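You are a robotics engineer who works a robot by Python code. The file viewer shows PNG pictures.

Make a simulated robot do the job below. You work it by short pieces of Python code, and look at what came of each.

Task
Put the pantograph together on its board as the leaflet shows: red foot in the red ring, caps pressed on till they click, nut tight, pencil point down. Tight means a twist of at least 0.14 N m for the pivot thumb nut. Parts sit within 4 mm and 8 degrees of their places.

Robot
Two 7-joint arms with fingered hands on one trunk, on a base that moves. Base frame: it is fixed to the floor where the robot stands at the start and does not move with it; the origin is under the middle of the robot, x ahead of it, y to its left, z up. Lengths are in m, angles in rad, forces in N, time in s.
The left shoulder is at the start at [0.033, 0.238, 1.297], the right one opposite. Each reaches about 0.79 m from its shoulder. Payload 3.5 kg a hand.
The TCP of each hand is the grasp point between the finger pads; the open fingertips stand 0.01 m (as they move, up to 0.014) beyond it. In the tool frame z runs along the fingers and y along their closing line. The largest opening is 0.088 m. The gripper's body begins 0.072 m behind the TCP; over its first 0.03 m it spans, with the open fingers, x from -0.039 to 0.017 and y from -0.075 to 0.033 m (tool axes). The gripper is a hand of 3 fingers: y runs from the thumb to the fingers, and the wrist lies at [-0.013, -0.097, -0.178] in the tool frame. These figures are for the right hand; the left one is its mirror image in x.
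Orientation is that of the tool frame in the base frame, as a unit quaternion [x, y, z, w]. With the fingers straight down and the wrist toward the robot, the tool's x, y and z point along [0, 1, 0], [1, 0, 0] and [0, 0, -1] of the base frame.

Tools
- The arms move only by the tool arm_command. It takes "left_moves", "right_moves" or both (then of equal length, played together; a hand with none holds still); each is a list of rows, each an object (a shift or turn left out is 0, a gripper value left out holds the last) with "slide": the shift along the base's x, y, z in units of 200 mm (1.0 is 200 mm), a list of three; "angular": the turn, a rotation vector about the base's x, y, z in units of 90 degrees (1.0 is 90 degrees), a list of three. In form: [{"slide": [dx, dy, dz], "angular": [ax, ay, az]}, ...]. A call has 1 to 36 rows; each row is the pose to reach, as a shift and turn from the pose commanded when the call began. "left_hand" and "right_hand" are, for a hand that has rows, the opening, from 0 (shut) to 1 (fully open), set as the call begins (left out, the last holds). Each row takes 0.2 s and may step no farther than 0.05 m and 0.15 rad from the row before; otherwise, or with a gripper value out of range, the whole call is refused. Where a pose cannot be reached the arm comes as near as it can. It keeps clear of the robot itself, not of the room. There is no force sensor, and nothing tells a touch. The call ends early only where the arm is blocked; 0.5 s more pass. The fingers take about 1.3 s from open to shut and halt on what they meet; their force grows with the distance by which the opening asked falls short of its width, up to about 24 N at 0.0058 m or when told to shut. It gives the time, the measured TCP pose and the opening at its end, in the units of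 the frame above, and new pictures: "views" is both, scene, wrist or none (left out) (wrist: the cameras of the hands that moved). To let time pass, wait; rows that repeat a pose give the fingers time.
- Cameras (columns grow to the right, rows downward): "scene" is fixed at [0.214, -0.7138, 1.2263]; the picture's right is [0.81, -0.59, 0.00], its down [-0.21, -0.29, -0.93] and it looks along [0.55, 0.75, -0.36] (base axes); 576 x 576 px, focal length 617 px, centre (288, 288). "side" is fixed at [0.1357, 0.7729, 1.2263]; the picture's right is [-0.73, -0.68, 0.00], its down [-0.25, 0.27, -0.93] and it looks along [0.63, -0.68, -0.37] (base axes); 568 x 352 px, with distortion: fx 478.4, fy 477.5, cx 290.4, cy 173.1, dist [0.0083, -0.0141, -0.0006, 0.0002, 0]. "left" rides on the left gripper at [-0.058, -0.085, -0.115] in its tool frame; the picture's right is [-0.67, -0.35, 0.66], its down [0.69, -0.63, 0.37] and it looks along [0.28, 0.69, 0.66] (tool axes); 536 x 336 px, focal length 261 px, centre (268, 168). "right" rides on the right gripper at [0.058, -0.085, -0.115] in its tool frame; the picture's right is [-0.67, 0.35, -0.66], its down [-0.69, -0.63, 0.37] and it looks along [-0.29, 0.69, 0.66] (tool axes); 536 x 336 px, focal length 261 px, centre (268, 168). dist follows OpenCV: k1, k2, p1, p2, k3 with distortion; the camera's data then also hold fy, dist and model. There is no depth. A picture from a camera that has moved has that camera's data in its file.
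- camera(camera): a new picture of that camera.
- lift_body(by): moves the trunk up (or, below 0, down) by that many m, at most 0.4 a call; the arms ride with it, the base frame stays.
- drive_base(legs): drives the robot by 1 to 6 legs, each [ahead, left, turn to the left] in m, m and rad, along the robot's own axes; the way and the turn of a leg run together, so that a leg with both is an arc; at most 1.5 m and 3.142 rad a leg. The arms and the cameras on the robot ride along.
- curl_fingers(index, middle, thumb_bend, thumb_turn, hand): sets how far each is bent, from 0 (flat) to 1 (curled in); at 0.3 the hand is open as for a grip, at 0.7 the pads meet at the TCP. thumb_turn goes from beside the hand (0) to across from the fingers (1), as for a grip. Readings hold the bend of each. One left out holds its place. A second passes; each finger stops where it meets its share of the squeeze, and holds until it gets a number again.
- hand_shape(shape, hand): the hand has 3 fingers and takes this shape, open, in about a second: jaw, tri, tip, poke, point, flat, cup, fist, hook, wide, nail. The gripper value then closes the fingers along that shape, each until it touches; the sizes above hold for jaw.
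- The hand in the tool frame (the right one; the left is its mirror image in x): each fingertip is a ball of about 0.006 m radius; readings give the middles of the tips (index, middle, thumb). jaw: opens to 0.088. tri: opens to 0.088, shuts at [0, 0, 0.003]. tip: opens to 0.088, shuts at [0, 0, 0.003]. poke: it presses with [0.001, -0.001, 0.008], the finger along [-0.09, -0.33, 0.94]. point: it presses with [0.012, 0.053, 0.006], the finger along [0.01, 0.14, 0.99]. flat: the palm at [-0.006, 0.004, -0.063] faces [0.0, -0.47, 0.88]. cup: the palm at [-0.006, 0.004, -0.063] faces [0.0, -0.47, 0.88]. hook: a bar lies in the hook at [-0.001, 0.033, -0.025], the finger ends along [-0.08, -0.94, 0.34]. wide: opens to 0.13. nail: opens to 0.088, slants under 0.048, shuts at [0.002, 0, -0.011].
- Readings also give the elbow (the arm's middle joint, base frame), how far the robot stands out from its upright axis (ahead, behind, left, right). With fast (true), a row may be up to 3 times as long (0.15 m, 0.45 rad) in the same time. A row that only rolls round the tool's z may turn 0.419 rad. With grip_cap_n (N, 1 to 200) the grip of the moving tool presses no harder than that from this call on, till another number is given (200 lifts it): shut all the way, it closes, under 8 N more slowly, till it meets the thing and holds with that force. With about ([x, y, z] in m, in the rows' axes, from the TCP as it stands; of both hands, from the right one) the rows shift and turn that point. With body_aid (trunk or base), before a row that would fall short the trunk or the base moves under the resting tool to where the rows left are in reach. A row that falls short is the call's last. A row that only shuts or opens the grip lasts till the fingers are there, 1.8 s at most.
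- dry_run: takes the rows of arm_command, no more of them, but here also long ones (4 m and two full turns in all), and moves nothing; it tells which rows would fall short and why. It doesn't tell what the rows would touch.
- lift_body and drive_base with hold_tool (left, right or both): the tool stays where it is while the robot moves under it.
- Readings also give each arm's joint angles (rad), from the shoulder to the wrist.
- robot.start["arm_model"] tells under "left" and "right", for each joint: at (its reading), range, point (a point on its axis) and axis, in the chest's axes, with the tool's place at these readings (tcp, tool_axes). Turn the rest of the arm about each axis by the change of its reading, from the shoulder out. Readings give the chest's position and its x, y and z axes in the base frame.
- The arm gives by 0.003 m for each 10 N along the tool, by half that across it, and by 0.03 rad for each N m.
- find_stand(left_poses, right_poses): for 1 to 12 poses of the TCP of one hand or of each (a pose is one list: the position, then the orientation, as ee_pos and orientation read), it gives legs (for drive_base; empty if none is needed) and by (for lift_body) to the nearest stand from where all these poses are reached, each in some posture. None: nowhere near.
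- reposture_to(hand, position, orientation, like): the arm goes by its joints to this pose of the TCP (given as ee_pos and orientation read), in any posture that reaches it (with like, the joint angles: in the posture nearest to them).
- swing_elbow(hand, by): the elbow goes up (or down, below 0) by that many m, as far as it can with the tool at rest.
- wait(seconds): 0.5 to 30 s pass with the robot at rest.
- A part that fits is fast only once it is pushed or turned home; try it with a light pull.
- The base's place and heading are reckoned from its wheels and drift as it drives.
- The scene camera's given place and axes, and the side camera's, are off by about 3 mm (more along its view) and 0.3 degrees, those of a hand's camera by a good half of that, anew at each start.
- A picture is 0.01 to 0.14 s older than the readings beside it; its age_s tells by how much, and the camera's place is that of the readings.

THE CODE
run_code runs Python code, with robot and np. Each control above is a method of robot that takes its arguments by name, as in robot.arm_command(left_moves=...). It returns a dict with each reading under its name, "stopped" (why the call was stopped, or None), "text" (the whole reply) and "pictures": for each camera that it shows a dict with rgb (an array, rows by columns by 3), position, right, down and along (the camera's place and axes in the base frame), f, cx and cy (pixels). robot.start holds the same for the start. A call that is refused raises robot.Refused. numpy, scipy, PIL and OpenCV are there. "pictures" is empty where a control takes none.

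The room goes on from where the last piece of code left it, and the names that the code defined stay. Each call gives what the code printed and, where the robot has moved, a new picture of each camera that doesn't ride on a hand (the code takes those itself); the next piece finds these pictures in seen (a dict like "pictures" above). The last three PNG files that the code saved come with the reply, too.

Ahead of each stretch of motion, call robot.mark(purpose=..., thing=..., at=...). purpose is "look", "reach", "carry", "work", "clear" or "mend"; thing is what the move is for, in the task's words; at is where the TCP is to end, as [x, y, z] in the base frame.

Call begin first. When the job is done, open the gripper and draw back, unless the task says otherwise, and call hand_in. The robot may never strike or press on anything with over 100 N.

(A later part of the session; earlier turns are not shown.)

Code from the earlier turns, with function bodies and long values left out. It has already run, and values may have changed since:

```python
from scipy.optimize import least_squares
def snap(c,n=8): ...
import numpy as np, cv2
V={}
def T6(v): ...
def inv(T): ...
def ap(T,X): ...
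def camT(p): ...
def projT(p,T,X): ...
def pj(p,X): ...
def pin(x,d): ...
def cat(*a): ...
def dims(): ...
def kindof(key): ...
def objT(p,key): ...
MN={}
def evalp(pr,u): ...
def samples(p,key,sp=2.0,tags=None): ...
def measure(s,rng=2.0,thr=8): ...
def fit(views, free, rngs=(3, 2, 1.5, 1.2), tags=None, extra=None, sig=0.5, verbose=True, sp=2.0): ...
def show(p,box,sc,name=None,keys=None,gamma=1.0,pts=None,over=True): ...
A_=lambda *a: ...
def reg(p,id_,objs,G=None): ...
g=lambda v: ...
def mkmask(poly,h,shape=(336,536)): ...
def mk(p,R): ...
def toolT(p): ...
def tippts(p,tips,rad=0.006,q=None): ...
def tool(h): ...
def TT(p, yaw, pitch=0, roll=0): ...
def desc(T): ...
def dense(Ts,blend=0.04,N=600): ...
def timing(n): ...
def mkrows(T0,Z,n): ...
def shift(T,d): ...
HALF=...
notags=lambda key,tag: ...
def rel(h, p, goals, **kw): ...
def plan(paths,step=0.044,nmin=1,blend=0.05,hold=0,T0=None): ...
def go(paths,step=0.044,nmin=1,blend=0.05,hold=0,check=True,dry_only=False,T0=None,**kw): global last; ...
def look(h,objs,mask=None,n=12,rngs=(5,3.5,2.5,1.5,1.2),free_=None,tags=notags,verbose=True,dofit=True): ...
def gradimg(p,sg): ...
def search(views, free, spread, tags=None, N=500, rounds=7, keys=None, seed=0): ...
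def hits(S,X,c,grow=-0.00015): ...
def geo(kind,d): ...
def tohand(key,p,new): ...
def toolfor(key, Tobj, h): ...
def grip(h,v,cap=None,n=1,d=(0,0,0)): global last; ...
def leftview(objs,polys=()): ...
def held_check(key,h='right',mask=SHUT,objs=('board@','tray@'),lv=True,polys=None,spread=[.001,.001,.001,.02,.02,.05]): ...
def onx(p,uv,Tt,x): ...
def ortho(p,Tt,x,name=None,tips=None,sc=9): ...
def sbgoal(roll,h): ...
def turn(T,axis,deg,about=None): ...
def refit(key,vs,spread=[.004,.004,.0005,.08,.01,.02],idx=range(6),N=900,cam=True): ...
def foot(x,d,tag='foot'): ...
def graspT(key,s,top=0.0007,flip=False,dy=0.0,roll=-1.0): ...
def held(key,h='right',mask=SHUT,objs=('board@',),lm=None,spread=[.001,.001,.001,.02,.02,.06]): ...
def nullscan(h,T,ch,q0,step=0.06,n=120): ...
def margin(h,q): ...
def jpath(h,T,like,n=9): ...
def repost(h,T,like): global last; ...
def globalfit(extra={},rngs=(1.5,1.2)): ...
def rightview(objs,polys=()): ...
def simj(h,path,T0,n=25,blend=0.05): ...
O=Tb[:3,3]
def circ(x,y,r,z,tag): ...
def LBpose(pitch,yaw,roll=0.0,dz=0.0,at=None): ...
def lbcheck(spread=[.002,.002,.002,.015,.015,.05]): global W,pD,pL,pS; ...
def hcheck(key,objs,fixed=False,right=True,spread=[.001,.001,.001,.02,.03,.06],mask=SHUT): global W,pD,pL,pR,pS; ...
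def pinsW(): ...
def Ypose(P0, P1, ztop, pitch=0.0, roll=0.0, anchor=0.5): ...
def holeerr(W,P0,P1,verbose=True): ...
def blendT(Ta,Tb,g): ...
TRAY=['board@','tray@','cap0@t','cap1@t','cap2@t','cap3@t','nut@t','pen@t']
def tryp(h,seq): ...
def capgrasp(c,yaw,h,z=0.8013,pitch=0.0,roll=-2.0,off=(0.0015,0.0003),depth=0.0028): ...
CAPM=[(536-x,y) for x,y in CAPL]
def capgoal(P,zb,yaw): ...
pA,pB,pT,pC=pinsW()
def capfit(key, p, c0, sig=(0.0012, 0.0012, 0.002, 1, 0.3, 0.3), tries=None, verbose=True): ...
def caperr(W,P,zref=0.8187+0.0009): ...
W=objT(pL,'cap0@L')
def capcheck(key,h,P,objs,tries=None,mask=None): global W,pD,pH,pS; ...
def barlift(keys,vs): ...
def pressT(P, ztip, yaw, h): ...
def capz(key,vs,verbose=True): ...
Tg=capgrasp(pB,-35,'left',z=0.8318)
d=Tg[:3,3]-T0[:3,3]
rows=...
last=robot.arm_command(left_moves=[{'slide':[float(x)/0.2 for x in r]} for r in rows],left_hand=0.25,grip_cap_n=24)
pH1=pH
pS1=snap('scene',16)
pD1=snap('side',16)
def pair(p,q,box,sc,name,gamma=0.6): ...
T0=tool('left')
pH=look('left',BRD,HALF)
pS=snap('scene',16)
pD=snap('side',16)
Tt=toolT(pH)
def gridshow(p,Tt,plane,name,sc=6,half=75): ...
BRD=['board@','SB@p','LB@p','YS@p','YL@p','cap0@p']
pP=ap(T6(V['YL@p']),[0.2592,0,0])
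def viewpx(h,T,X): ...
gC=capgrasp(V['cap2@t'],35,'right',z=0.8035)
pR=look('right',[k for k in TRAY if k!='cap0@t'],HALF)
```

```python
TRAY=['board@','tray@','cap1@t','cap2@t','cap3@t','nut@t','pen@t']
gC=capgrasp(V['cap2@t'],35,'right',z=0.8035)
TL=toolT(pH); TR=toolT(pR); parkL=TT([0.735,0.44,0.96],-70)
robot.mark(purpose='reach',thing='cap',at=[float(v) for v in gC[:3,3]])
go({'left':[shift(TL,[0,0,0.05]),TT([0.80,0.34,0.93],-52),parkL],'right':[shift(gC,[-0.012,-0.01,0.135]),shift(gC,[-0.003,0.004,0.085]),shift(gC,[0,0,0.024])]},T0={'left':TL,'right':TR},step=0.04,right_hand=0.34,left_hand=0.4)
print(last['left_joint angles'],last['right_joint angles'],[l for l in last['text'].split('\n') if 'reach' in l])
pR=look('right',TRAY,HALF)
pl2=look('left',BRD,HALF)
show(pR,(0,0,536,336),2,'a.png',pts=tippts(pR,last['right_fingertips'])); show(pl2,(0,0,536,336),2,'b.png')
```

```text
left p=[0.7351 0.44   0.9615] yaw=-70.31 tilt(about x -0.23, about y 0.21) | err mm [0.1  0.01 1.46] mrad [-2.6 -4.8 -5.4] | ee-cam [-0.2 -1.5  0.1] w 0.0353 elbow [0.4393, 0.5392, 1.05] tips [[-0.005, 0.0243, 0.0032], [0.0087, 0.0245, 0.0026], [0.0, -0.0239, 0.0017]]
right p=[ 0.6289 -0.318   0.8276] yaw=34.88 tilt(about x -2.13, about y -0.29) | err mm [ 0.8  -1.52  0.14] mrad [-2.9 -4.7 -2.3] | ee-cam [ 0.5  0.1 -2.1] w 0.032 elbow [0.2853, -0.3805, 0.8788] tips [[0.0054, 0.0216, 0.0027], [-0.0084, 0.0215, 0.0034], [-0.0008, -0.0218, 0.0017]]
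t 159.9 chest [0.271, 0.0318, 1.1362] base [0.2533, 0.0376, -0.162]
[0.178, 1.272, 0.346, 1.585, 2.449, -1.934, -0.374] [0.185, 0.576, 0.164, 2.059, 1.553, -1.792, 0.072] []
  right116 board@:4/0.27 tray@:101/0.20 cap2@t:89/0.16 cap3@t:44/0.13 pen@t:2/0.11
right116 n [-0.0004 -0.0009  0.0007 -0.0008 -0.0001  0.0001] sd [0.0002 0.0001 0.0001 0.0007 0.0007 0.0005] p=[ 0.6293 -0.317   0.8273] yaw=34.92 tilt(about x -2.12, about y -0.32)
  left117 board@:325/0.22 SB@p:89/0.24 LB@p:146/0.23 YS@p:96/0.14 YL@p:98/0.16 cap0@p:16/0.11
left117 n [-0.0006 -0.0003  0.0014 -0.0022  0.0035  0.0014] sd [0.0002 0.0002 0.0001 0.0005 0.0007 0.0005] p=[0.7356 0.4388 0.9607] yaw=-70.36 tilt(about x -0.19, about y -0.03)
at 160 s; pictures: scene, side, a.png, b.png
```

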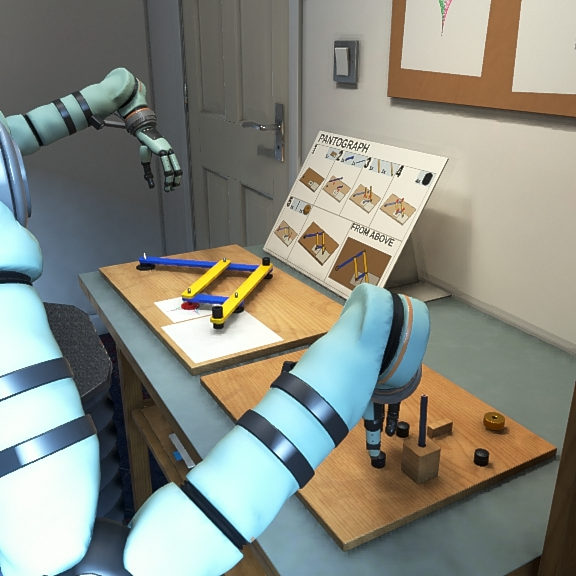

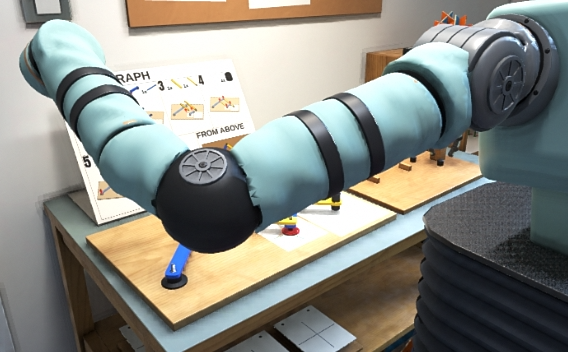

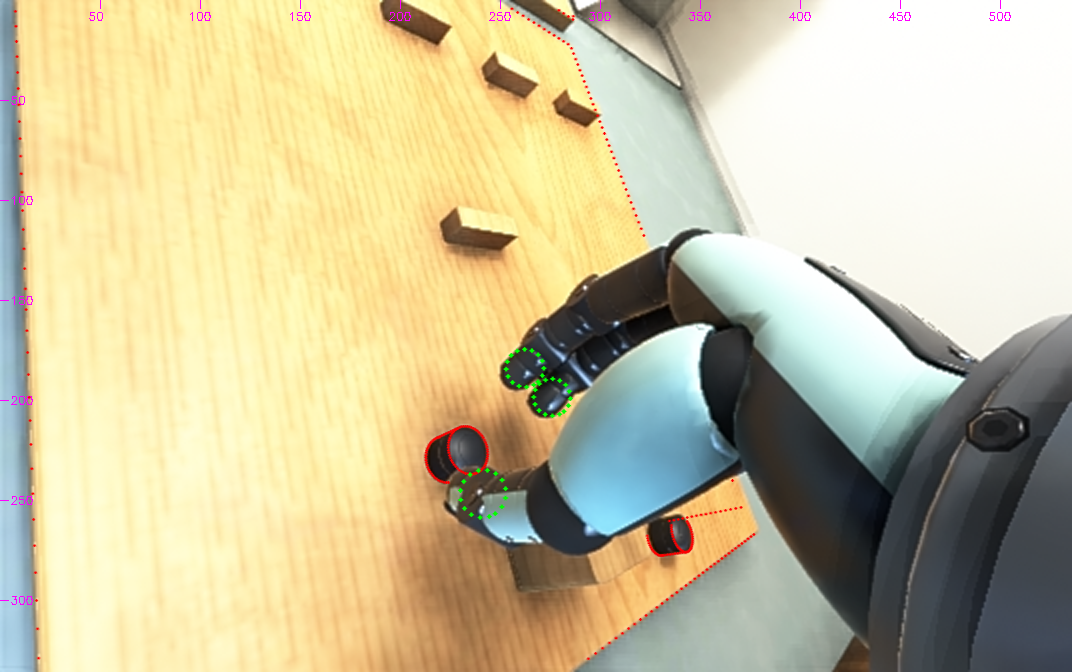

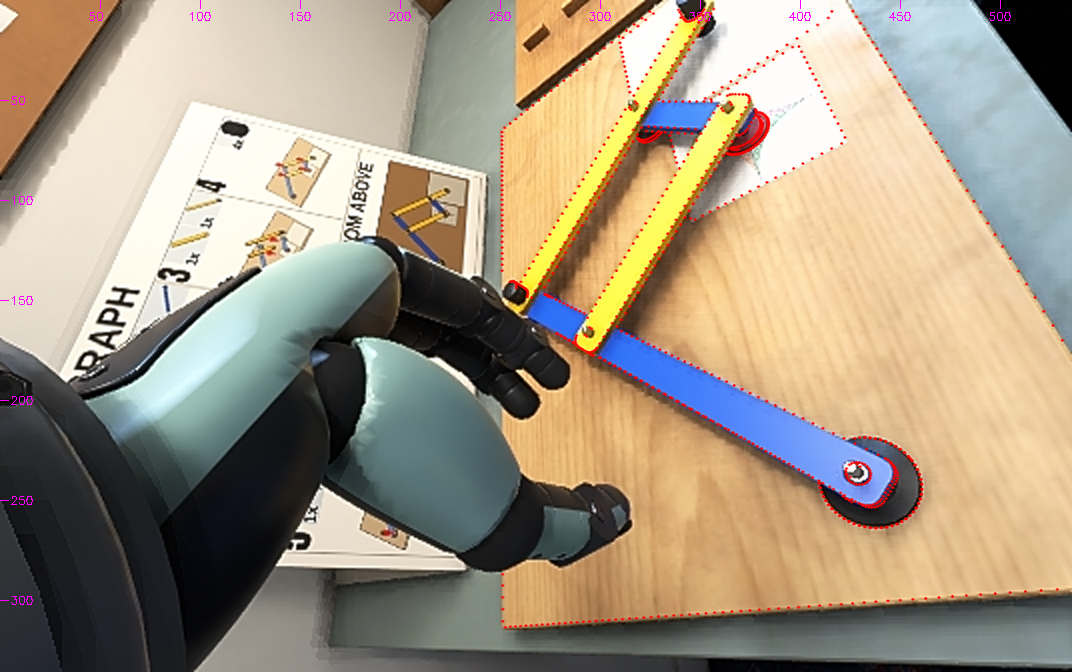

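```python
T0=toolT(pR)
Tg=gC.copy(); Tg[:2,3]=T0[:2,3]+0.7*(gC[:2,3]-T0[:2,3])
go({'right':[shift(Tg,[0,0,0.012]),shift(Tg,[0,0,-0.0003])]},T0={'right':T0},nmin=4,blend=0.004)
pR=look('right',TRAY,HALF)
print('cap in tool',ap(inv(toolT(pR)),V['cap2@t'][:3]+[0,0,0.008]))
show(pR,(176,150,316,290),7,'a.png',pts=tippts(pR,last['right_fingertips']),gamma=0.6)
```

```text
right p=[ 0.6293 -0.3174  0.8035] yaw=34.95 tilt(about x -1.91, about y 0.21) | err mm [ 0.82 -0.76  0.29] mrad [ 2.1  3.5 -0.7] | ee-cam [-2.8 -1.1 -1.3] w 0.032 elbow [0.2803, -0.3713, 0.8754] tips [[0.0054, 0.0216, 0.0027], [-0.0084, 0.0215, 0.0034], [-0.0008, -0.0218, 0.0017]]
t 161.0 chest [0.271, 0.0319, 1.1362] base [0.2533, 0.0376, -0.162]
  right118 tray@:76/0.15 cap2@t:109/0.27 cap3@t:48/0.20 pen@t:1/0.47
right118 n [-0.0008  0.0002 -0.0013 -0.0002  0.0004 -0.0019] sd [0.0002 0.0001 0.0001 0.0007 0.0007 0.0006] p=[ 0.6277 -0.3178  0.8037] yaw=34.88 tilt(about x -1.85, about y 0.15)
cap in tool [-0.0007  0.0013  0.0051]
at 161 s; pictures: scene, side, a.png
```

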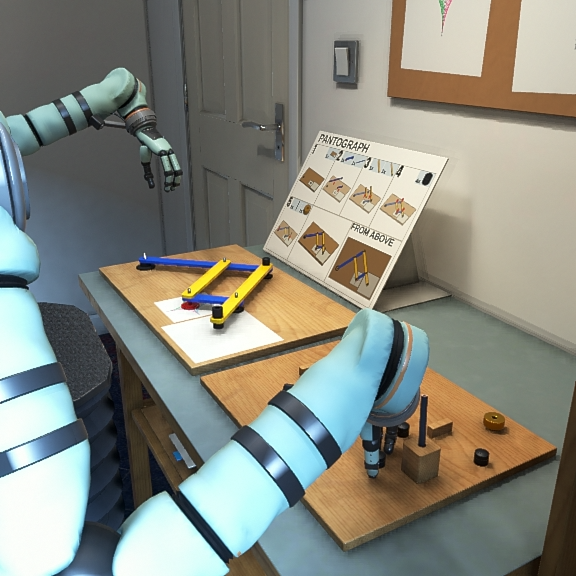

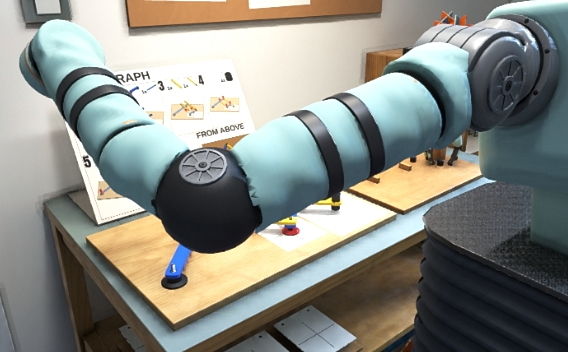

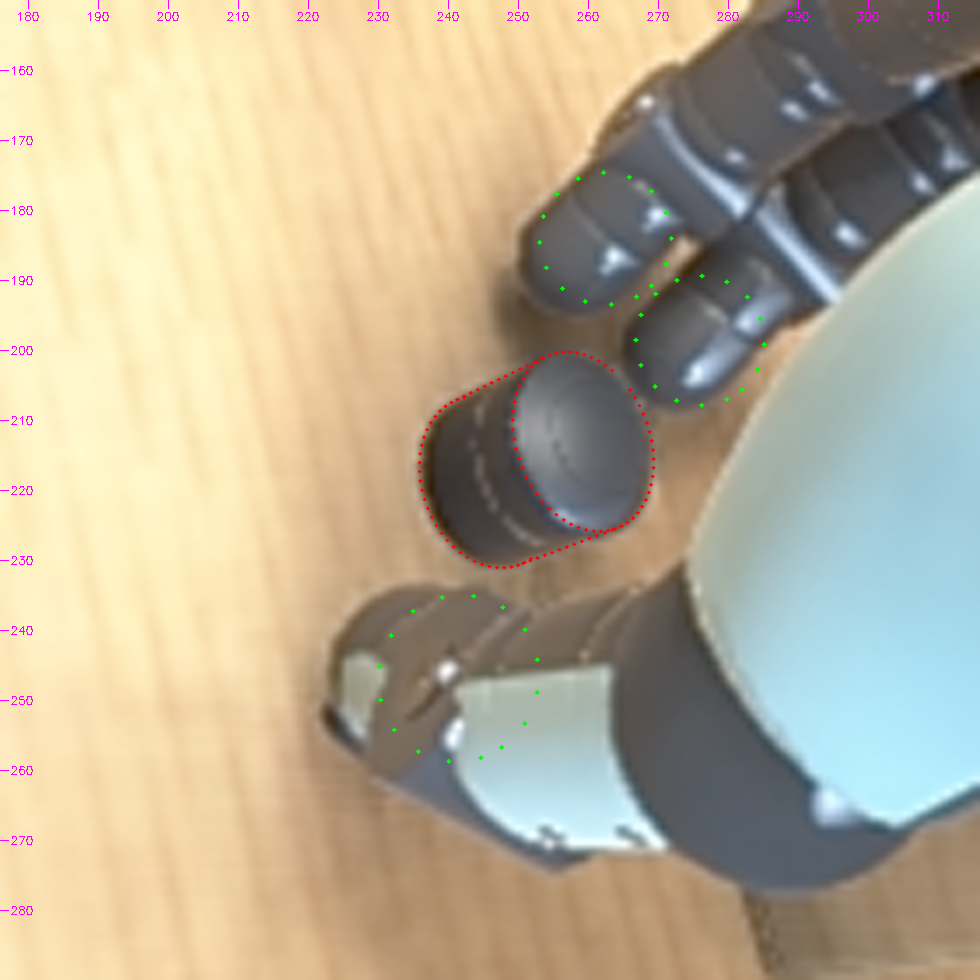

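```python
grip('right',0.115,cap=6,n=5,d=(0.0005,0.0003,-0.0006))
def capinit(key,h,objs,yaw):
    global pH
    pH=look(h,[k for k in objs if k!=key],CAPM)
    V[key][3]=np.radians(yaw); new=key.split('@')[0]+('@L' if h=='left' else '@R'); c0=tohand(key,pH,new).copy(); pH['objs']=pH['objs']+[new]
    b=capfit(new,pH,c0,verbose=False,sig=(.001,.001,.0006,1,.1,.1),tries=[(0,0),(.08,0),(-.08,0),(0,.08),(0,-.08)])
    print('score %.1f'%b[0],np.round(V[new],4),'change',np.round((V[new]-c0)[:3]*1000,2),np.round(np.degrees(V[new]-c0)[4:],1))
    u=pj(pH,objT(pH,new)[:3,3]); show(pH,(u[0]-45,u[1]-45,u[0]+45,u[1]+35),11,'a.png',gamma=0.5); return new
capinit('cap2@t','right',TRAY,35)
```

```text
grip right 0.0132 [[0.0052, 0.0124, 0.0025], [-0.0098, 0.0126, 0.0027], [-0.0001, -0.0121, 0.0017]] None t 163.1
  right119 tray@:77/0.15 cap3@t:46/0.20 pen@t:2/0.47
right119 n [ 0.0004  0.0003 -0.0013 -0.0008  0.0001 -0.0011] sd [0.0003 0.0002 0.0001 0.0009 0.0012 0.0008] p=[ 0.6285 -0.3173  0.8036] yaw=34.91 tilt(about x -1.87, about y 0.20)
score 27.7 [ 0.0017 -0.0009 -0.0111  0.0007  0.056   0.0157] change [ 0.45 -0.76  0.12] [1.5 1.1]
at 163 s; pictures: scene, side, a.png
```

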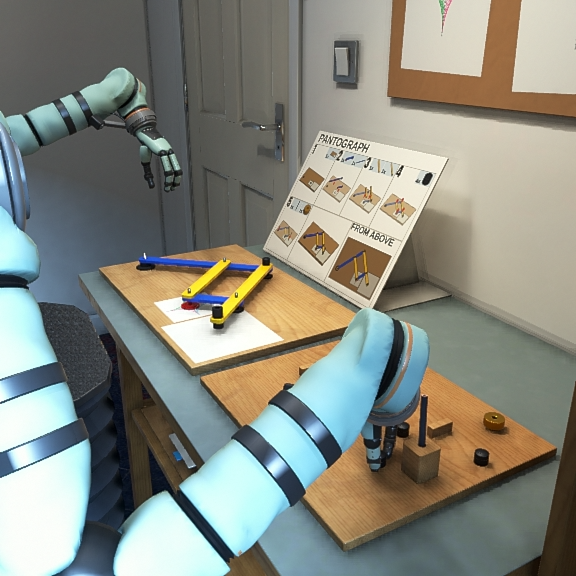

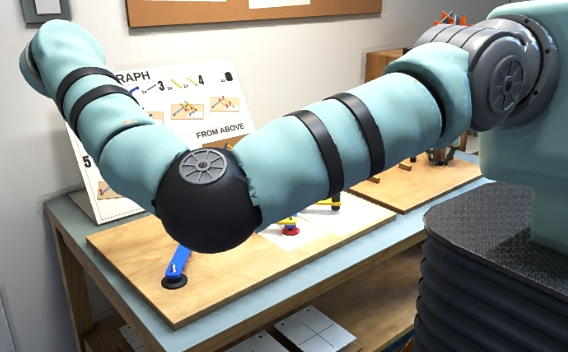

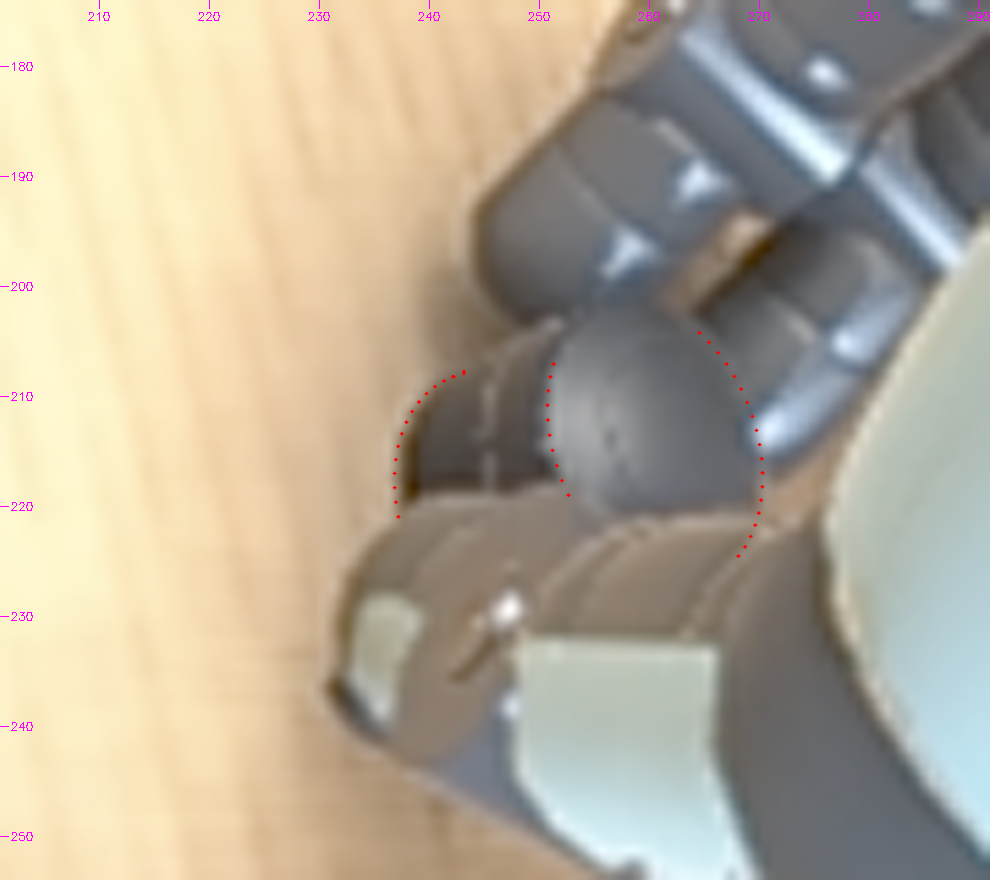

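```python
CAPR=[(x-1,y-3) for x,y in CAPM]
MSK={'left':CAPM,'right':CAPR}
def capcheck(key,h,P,objs,tries=None,other=True):
    global pH,pS,pO,W
    pH=look(h,objs+[key],MSK[h],tags=lambda k,t:k!=key and t!='stud')
    c0=V[key].copy(); b=capfit(key,pH,c0,verbose=False,tries=tries,sig=(.001,.001,.0012,1,.2,.2))
    print('score %.1f'%b[0],'in-hand change',np.round((ap(T6(V[key]),[0,0,0.008])-ap(T6(c0),[0,0,0.008]))*1000,2),np.round(np.degrees(V[key][4:]-c0[4:]),1))
    W=objT(pH,key); caperr(W,P)
    pS=snap('scene',16); reg(pS,None,objs+[key]); pS['with']={h:pH}
    u=pj(pH,W[:3,3]); show(pH,(u[0]-45,u[1]-40,u[0]+45,u[1]+40),11,'a.png',gamma=0.5)
    u=pj(pS,W[:3,3]); show(pS,(u[0]-25,u[1]-25,u[0]+25,u[1]+25),16,'b.png',gamma=0.5)
    if other:
        pO=leftview(objs+[key]); pO['with']={h:pH}
        u=pj(pO,W[:3,3]); show(pO,(u[0]-30,u[1]-30,u[0]+30,u[1]+30),14,'c.png',gamma=0.6)
Th=toolfor('cap2@R',capgoal(pC,0.8268+0.0009+0.009,40),'right'); print(desc(Th))
T0=toolT(pH)
robot.mark(purpose='carry',thing='cap',at=[float(v) for v in Th[:3,3]-[0,0,0.014]])
path=[shift(T0,[-0.002,0.004,0.055]),TT([0.675,-0.10,0.89],38),shift(Th,[-0.008,-0.025,0.028]),Th]
go({'right':path},T0={'right':T0},step=0.042)
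print(last['right_joint angles'],[l for l in last['text'].split('\n') if 'reach' in l])
capcheck('cap2@R','right',pC,BRD)
```

```text
p=[0.7207 0.1325 0.8495] yaw=39.97 tilt(about x -3.32, about y -0.92)
right p=[0.7202 0.1333 0.8481] yaw=39.89 tilt(about x -3.58, about y -1.06) | err mm [-0.55  0.71 -1.43] mrad [ 1.  -5.  -1.5] | ee-cam [-0.5 -2.6 -1.8] w 0.0116 elbow [0.5339, -0.2054, 0.9635] tips [[0.006, 0.0108, 0.0029], [-0.0089, 0.012, 0.003], [-0.0001, -0.011, 0.001]]
t 166.7 chest [0.2713, 0.0328, 1.1354] base [0.2533, 0.0376, -0.162]
[1.101, 0.101, -1.005, 1.566, 0.915, -1.473, 1.0] []
  right120 board@:196/0.21 SB@p:138/0.20 LB@p:86/0.20 YS@p:167/0.34 YL@p:122/0.16 cap0@p:62/0.21
right120 n [ 0.0002  0.0021 -0.     -0.0008 -0.002   0.0035] sd [0.0001 0.0001 0.0001 0.0004 0.0005 0.0005] p=[0.7202 0.1319 0.8474] yaw=40.10 tilt(about x -3.62, about y -0.96)
score 27.2 in-hand change [ 0.37 -0.65  0.33] [-4.5  4.6]
cap bottom - pin mm [ 0.22 -0.01] above seat 15.39 top 15.30 axis lean deg [-0.7 -6.6]
at 167 s; pictures: scene, side, a.png, b.png, c.png
```

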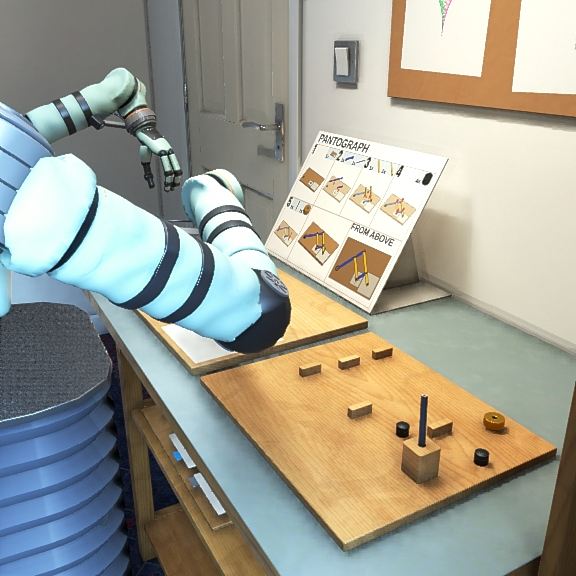

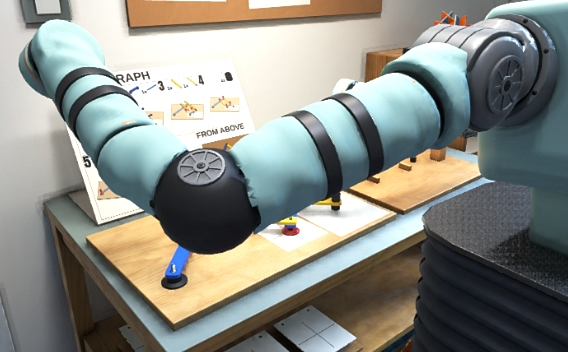

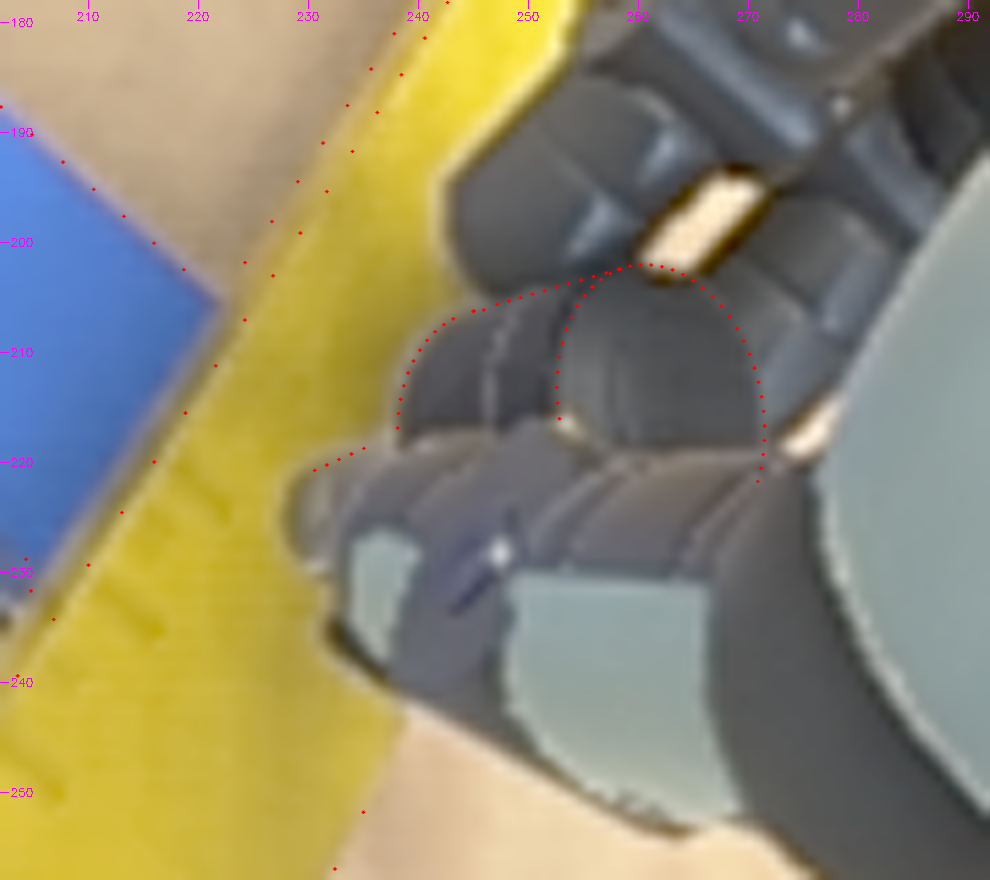

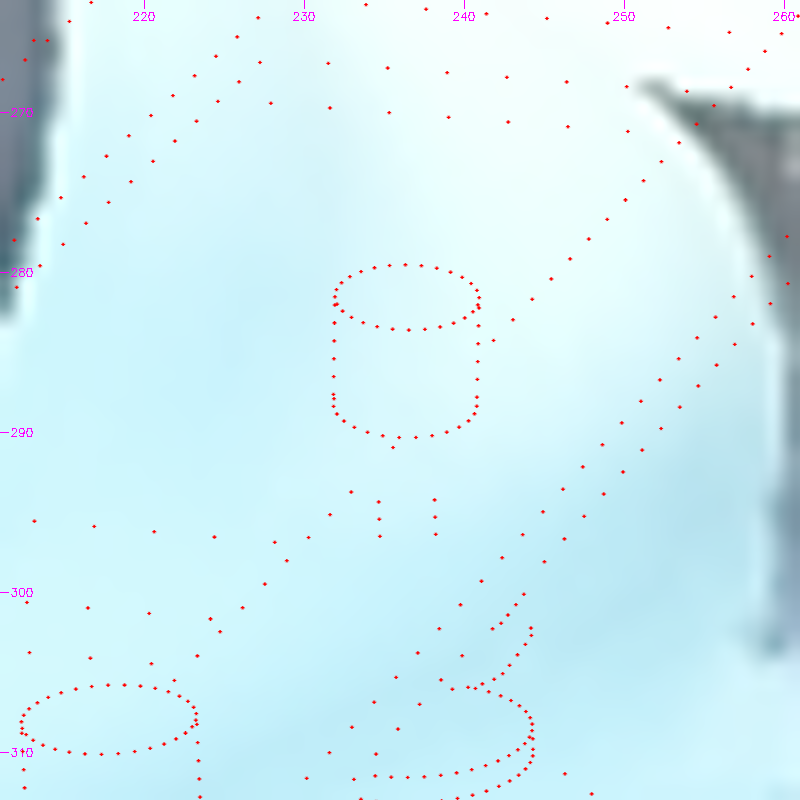

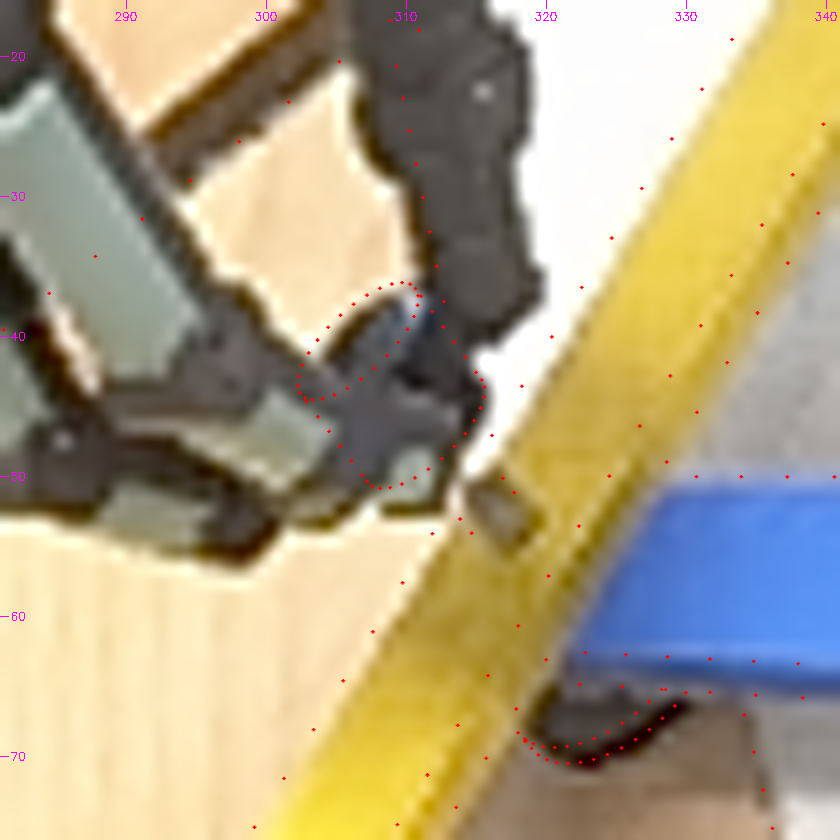

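```python
T0=toolT(pH)
def capaim(key,h,P,zb,g_lean=0.8,g_xy=0.8):
    # tool pose: lean corrected by g_lean about the cap's bottom, bottom moved toward P, at height zb
    T0=toolT(pH); z=W[:3,2]; ax=np.cross(z,[0,0,1.]); s=np.linalg.norm(ax)
    T=turn(T0,ax/s,np.degrees(np.arcsin(s))*g_lean,about=W[:3,3]) if s>1e-6 else T0.copy()
    d=np.r_[(P-W[:3,3])[:2]*g_xy,zb-W[2,3]]; return shift(T,d)
T1=capaim('cap2@R','right',pC,0.8268+0.0009+0.0015)
go({'right':[T1]},T0={'right':T0},nmin=4)
capcheck('cap2@R','right',pC,BRD)
```

```text
right p=[0.721  0.1347 0.8427] yaw=39.97 tilt(about x 0.40, about y -4.54) | err mm [0.92 1.69 1.04] mrad [-0.6  3.1 -4.2] | ee-cam [-1.8 -1.2 -1. ] w 0.0115 elbow [0.5408, -0.1926, 0.9726] tips [[0.0047, 0.0113, 0.0029], [-0.0102, 0.0116, 0.0033], [-0.0001, -0.011, 0.001]]
t 167.9 chest [0.2714, 0.0329, 1.1354] base [0.2533, 0.0376, -0.162]
  right122 board@:198/0.22 SB@p:134/0.19 LB@p:77/0.23 YS@p:178/0.28 YL@p:142/0.14 cap0@p:62/0.23
right122 n [-0.0006  0.0021 -0.0005 -0.0013 -0.0018  0.004 ] sd [0.0001 0.0001 0.0001 0.0004 0.0005 0.0005] p=[0.7201 0.1334 0.8419] yaw=40.21 tilt(about x 0.36, about y -4.45)
score 22.3 in-hand change [ 0.28  0.01 -0.32] [ 5.5 -6.5]
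cap bottom - pin mm [ 0.19 -0.63] above seat 9.58 top 9.48 axis lean deg [0.1 7.1]
at 168 s; pictures: scene, side, a.png, b.png, c.png
```

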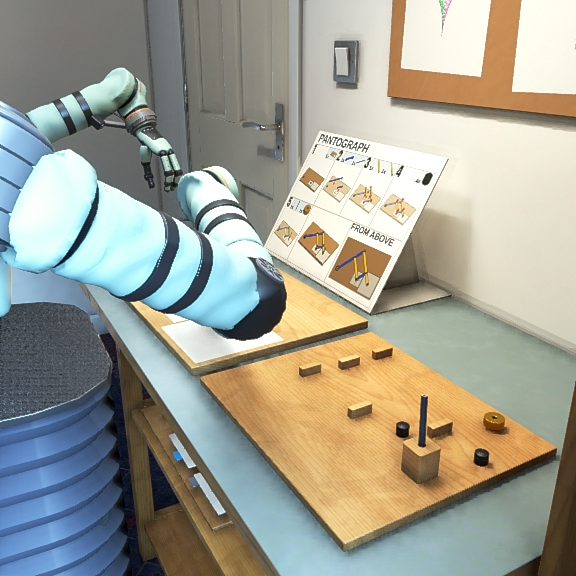

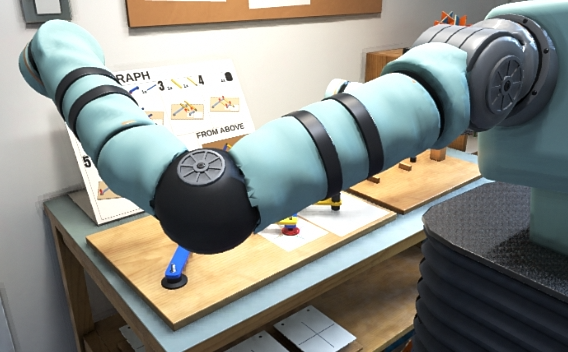

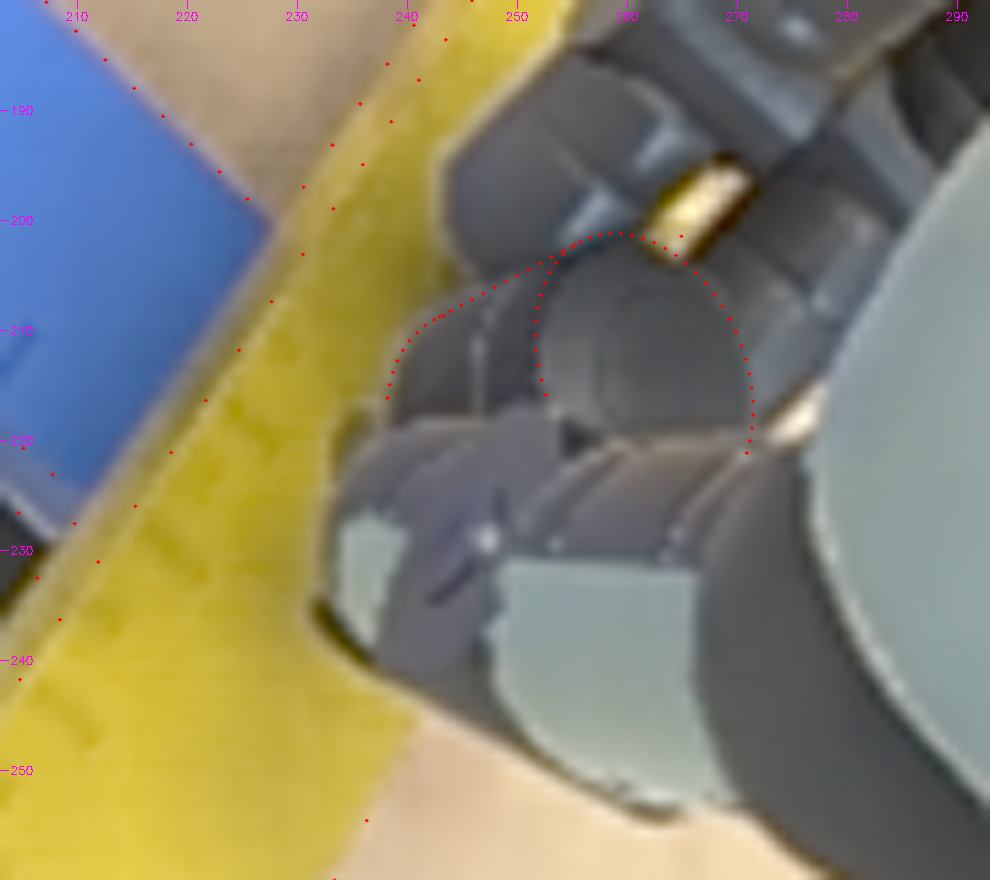

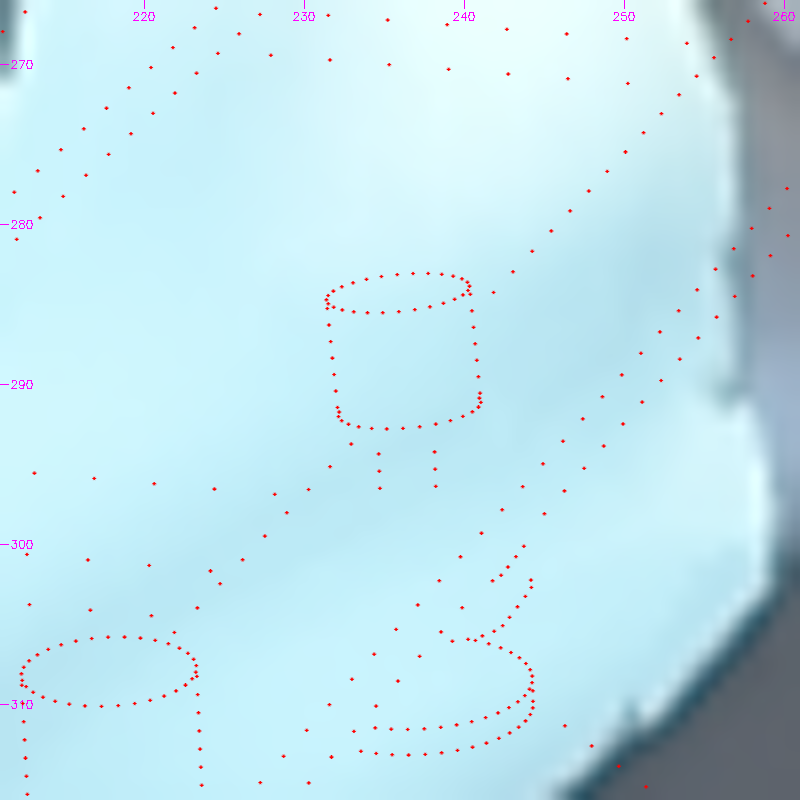

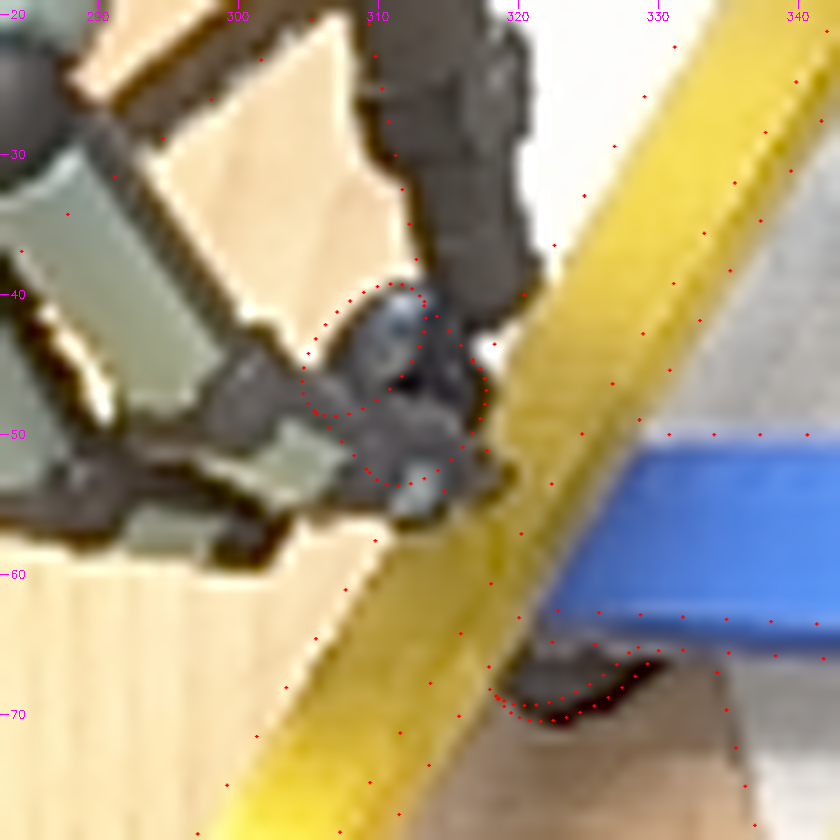

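```python
def circdist(p,T,z,uv,r=0.0077):
    an=np.linspace(0,2*np.pi,361); c=pj(p,ap(T,np.c_[r*np.cos(an),r*np.sin(an),z+0*an])); out=[]
    ce=c[:-1].mean(0)
    for q in uv:
        d=np.linalg.norm(c-q,axis=1); i=d.argmin(); t=c[(i+1)%360]-c[(i-1)%360]; n=np.array([-t[1],t[0]])/np.linalg.norm(t)
        if n@(c[i]-ce)<0: n=-n
        out.append((np.array(q)-c[i])@n)
    return np.array(out)
Tc2=T6(np.r_[V['cap2@t'][:3],0,0,0])
for hm in (0.006,0.007,0.008): print(hm,np.round(circdist(pR,Tc2,hm,[(245,207.5),(244.5,216),(247,223),(253,227.3)]),2))
def capman(key,p,b=(),t=(),m=(),hm=0.007,mid=None,sig=(.001,.001,.001)):
    v0=V[key].copy(); mid=ap(T6(v0),[0,0,0.008]) if mid is None else np.array(mid)
    def rs_(x):
        V[key]=np.r_[x[:3],v0[3],x[3:]]; T=objT(p,key)
        return np.r_[circdist(p,T,0,b)/0.3,circdist(p,T,0.0129,t)/0.4,circdist(p,T,hm,m)/0.4,(ap(T6(V[key]),[0,0,0.008])-mid)/np.array(sig),x[3:]/0.2]
    r=least_squares(rs_,np.r_[v0[:3],v0[4:]],x_scale=[.001,.001,.001,.05,.05],diff_step=1e-3); res_=rs_(r.x)
    print('res',np.round(res_,1),'mid',np.round(ap(T6(V[key]),[0,0,0.008])*1000,2),np.round(np.degrees(V[key][4:]),1)); return objT(p,key)
W=capman('cap2@R',pH,b=[(238.3,217.5),(238.8,212),(241,208.5),(244,206.3)],m=[(246.5,217),(246.5,212),(248.5,207)],t=[(252.2,215),(252.3,210),(254,206.2),(262,203.3),(264.5,204)],mid=[0.002,-0.001,-0.003])
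caperr(W,pC)
u=pj(pH,W[:3,3]); show(pH,(u[0]-30,u[1]-30,u[0]+40,u[1]+25),14,'a.png',gamma=0.45)
u=pj(pO,W[:3,3]); show(pO,(u[0]-25,u[1]-25,u[0]+25,u[1]+25),16,'b.png',gamma=0.6)
```

```text
0.006 [-1.28 -2.39 -1.83 -1.45]
0.007 [-0.69 -1.29 -0.73 -0.82]
0.008 [ 0.01 -0.17  0.39 -0.08]
res [-0.8  0.8  0.4  0.4 -0.   1.2  1.2 -1.4 -0.8 -2.3 -1.2 -0.1  0.5 -0.9 -0.1 -0.4  0.5] mid [ 2.48 -1.91 -3.06] [-4.2  6.2]
cap bottom - pin mm [0.34 0.54] above seat 9.59 top 9.55 axis lean deg [-1.7 -3.8]
at 168 s; pictures: a.png, b.png
```

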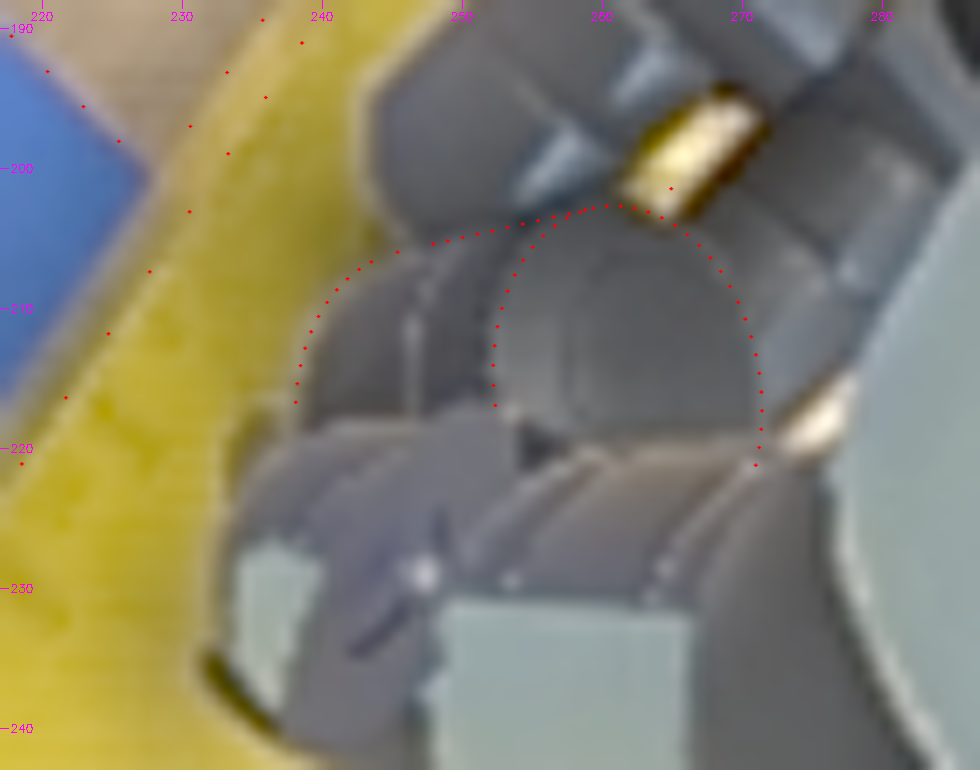

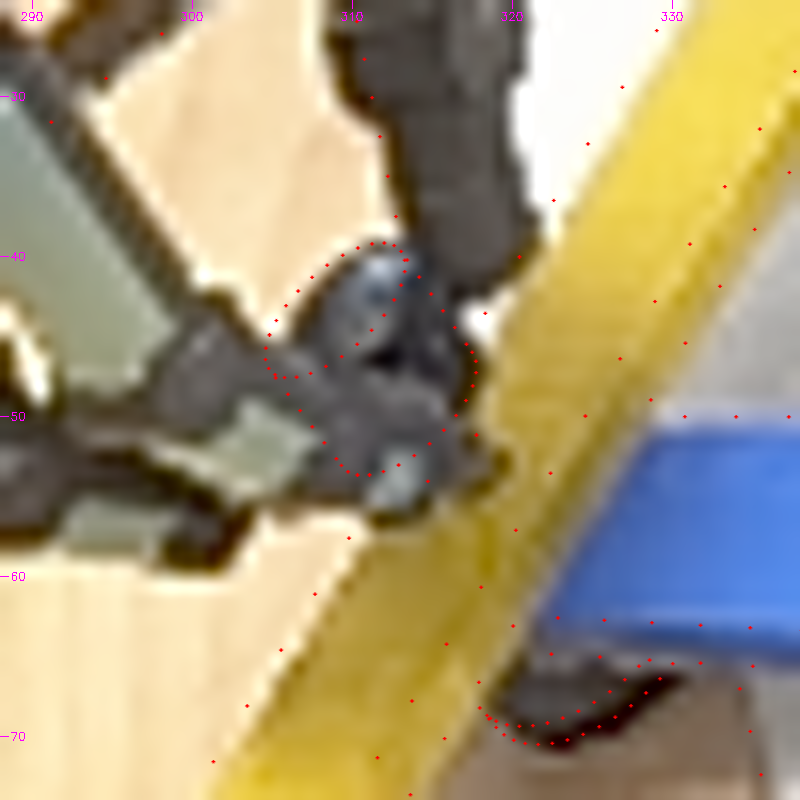

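```python
T0=toolT(pH)
Tc=capaim('cap2@R','right',pC,W[2,3],g_lean=0.3,g_xy=0.7)
go({'right':[shift(Tc,[0,0,-0.001]),shift(Tc,[0,0,-0.0065])]},T0={'right':T0},nmin=5,blend=0.0005)
pH0=pH
pH=look('right',BRD+['cap2@R'],CAPR,tags=lambda k,t:k!='cap2@R' and t!='stud')
W=objT(pH,'cap2@R'); caperr(W,pC)
u=pj(pH,W[:3,3]); show(pH,(u[0]-30,u[1]-30,u[0]+40,u[1]+25),14,'a.png',gamma=0.45)
pO=leftview(BRD+['cap2@R']); pO['with']={'right':pH}
u=pj(pO,W[:3,3]); show(pO,(u[0]-25,u[1]-25,u[0]+25,u[1]+25),16,'b.png',gamma=0.6)
```

```text
right p=[0.7209 0.1353 0.8371] yaw=39.98 tilt(about x 1.34, about y -5.27) | err mm [0.98 2.05 1.66] mrad [-2.2 -5.1 -3.6] | ee-cam [-0.6 -1.3 -2. ] w 0.0113 elbow [0.5398, -0.1872, 0.9731] tips [[0.0047, 0.0113, 0.0029], [-0.0102, 0.0116, 0.0033], [-0.0001, -0.011, 0.001]]
t 169.2 chest [0.2712, 0.0329, 1.1354] base [0.2533, 0.0376, -0.162]
  right124 board@:203/0.24 SB@p:140/0.22 LB@p:78/0.23 YS@p:181/0.27 YL@p:138/0.17 cap0@p:63/0.19
right124 n [-0.0006  0.0021  0.     -0.     -0.0006  0.0044] sd [0.0001 0.0001 0.0001 0.0004 0.0005 0.0005] p=[0.7206 0.1341 0.836 ] yaw=40.17 tilt(about x 1.21, about y -5.15)
cap bottom - pin mm [0.76 1.01] above seat 3.76 top 3.74 axis lean deg [-1.5 -2.7]
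at 169 s; pictures: scene, side, a.png, b.png
```

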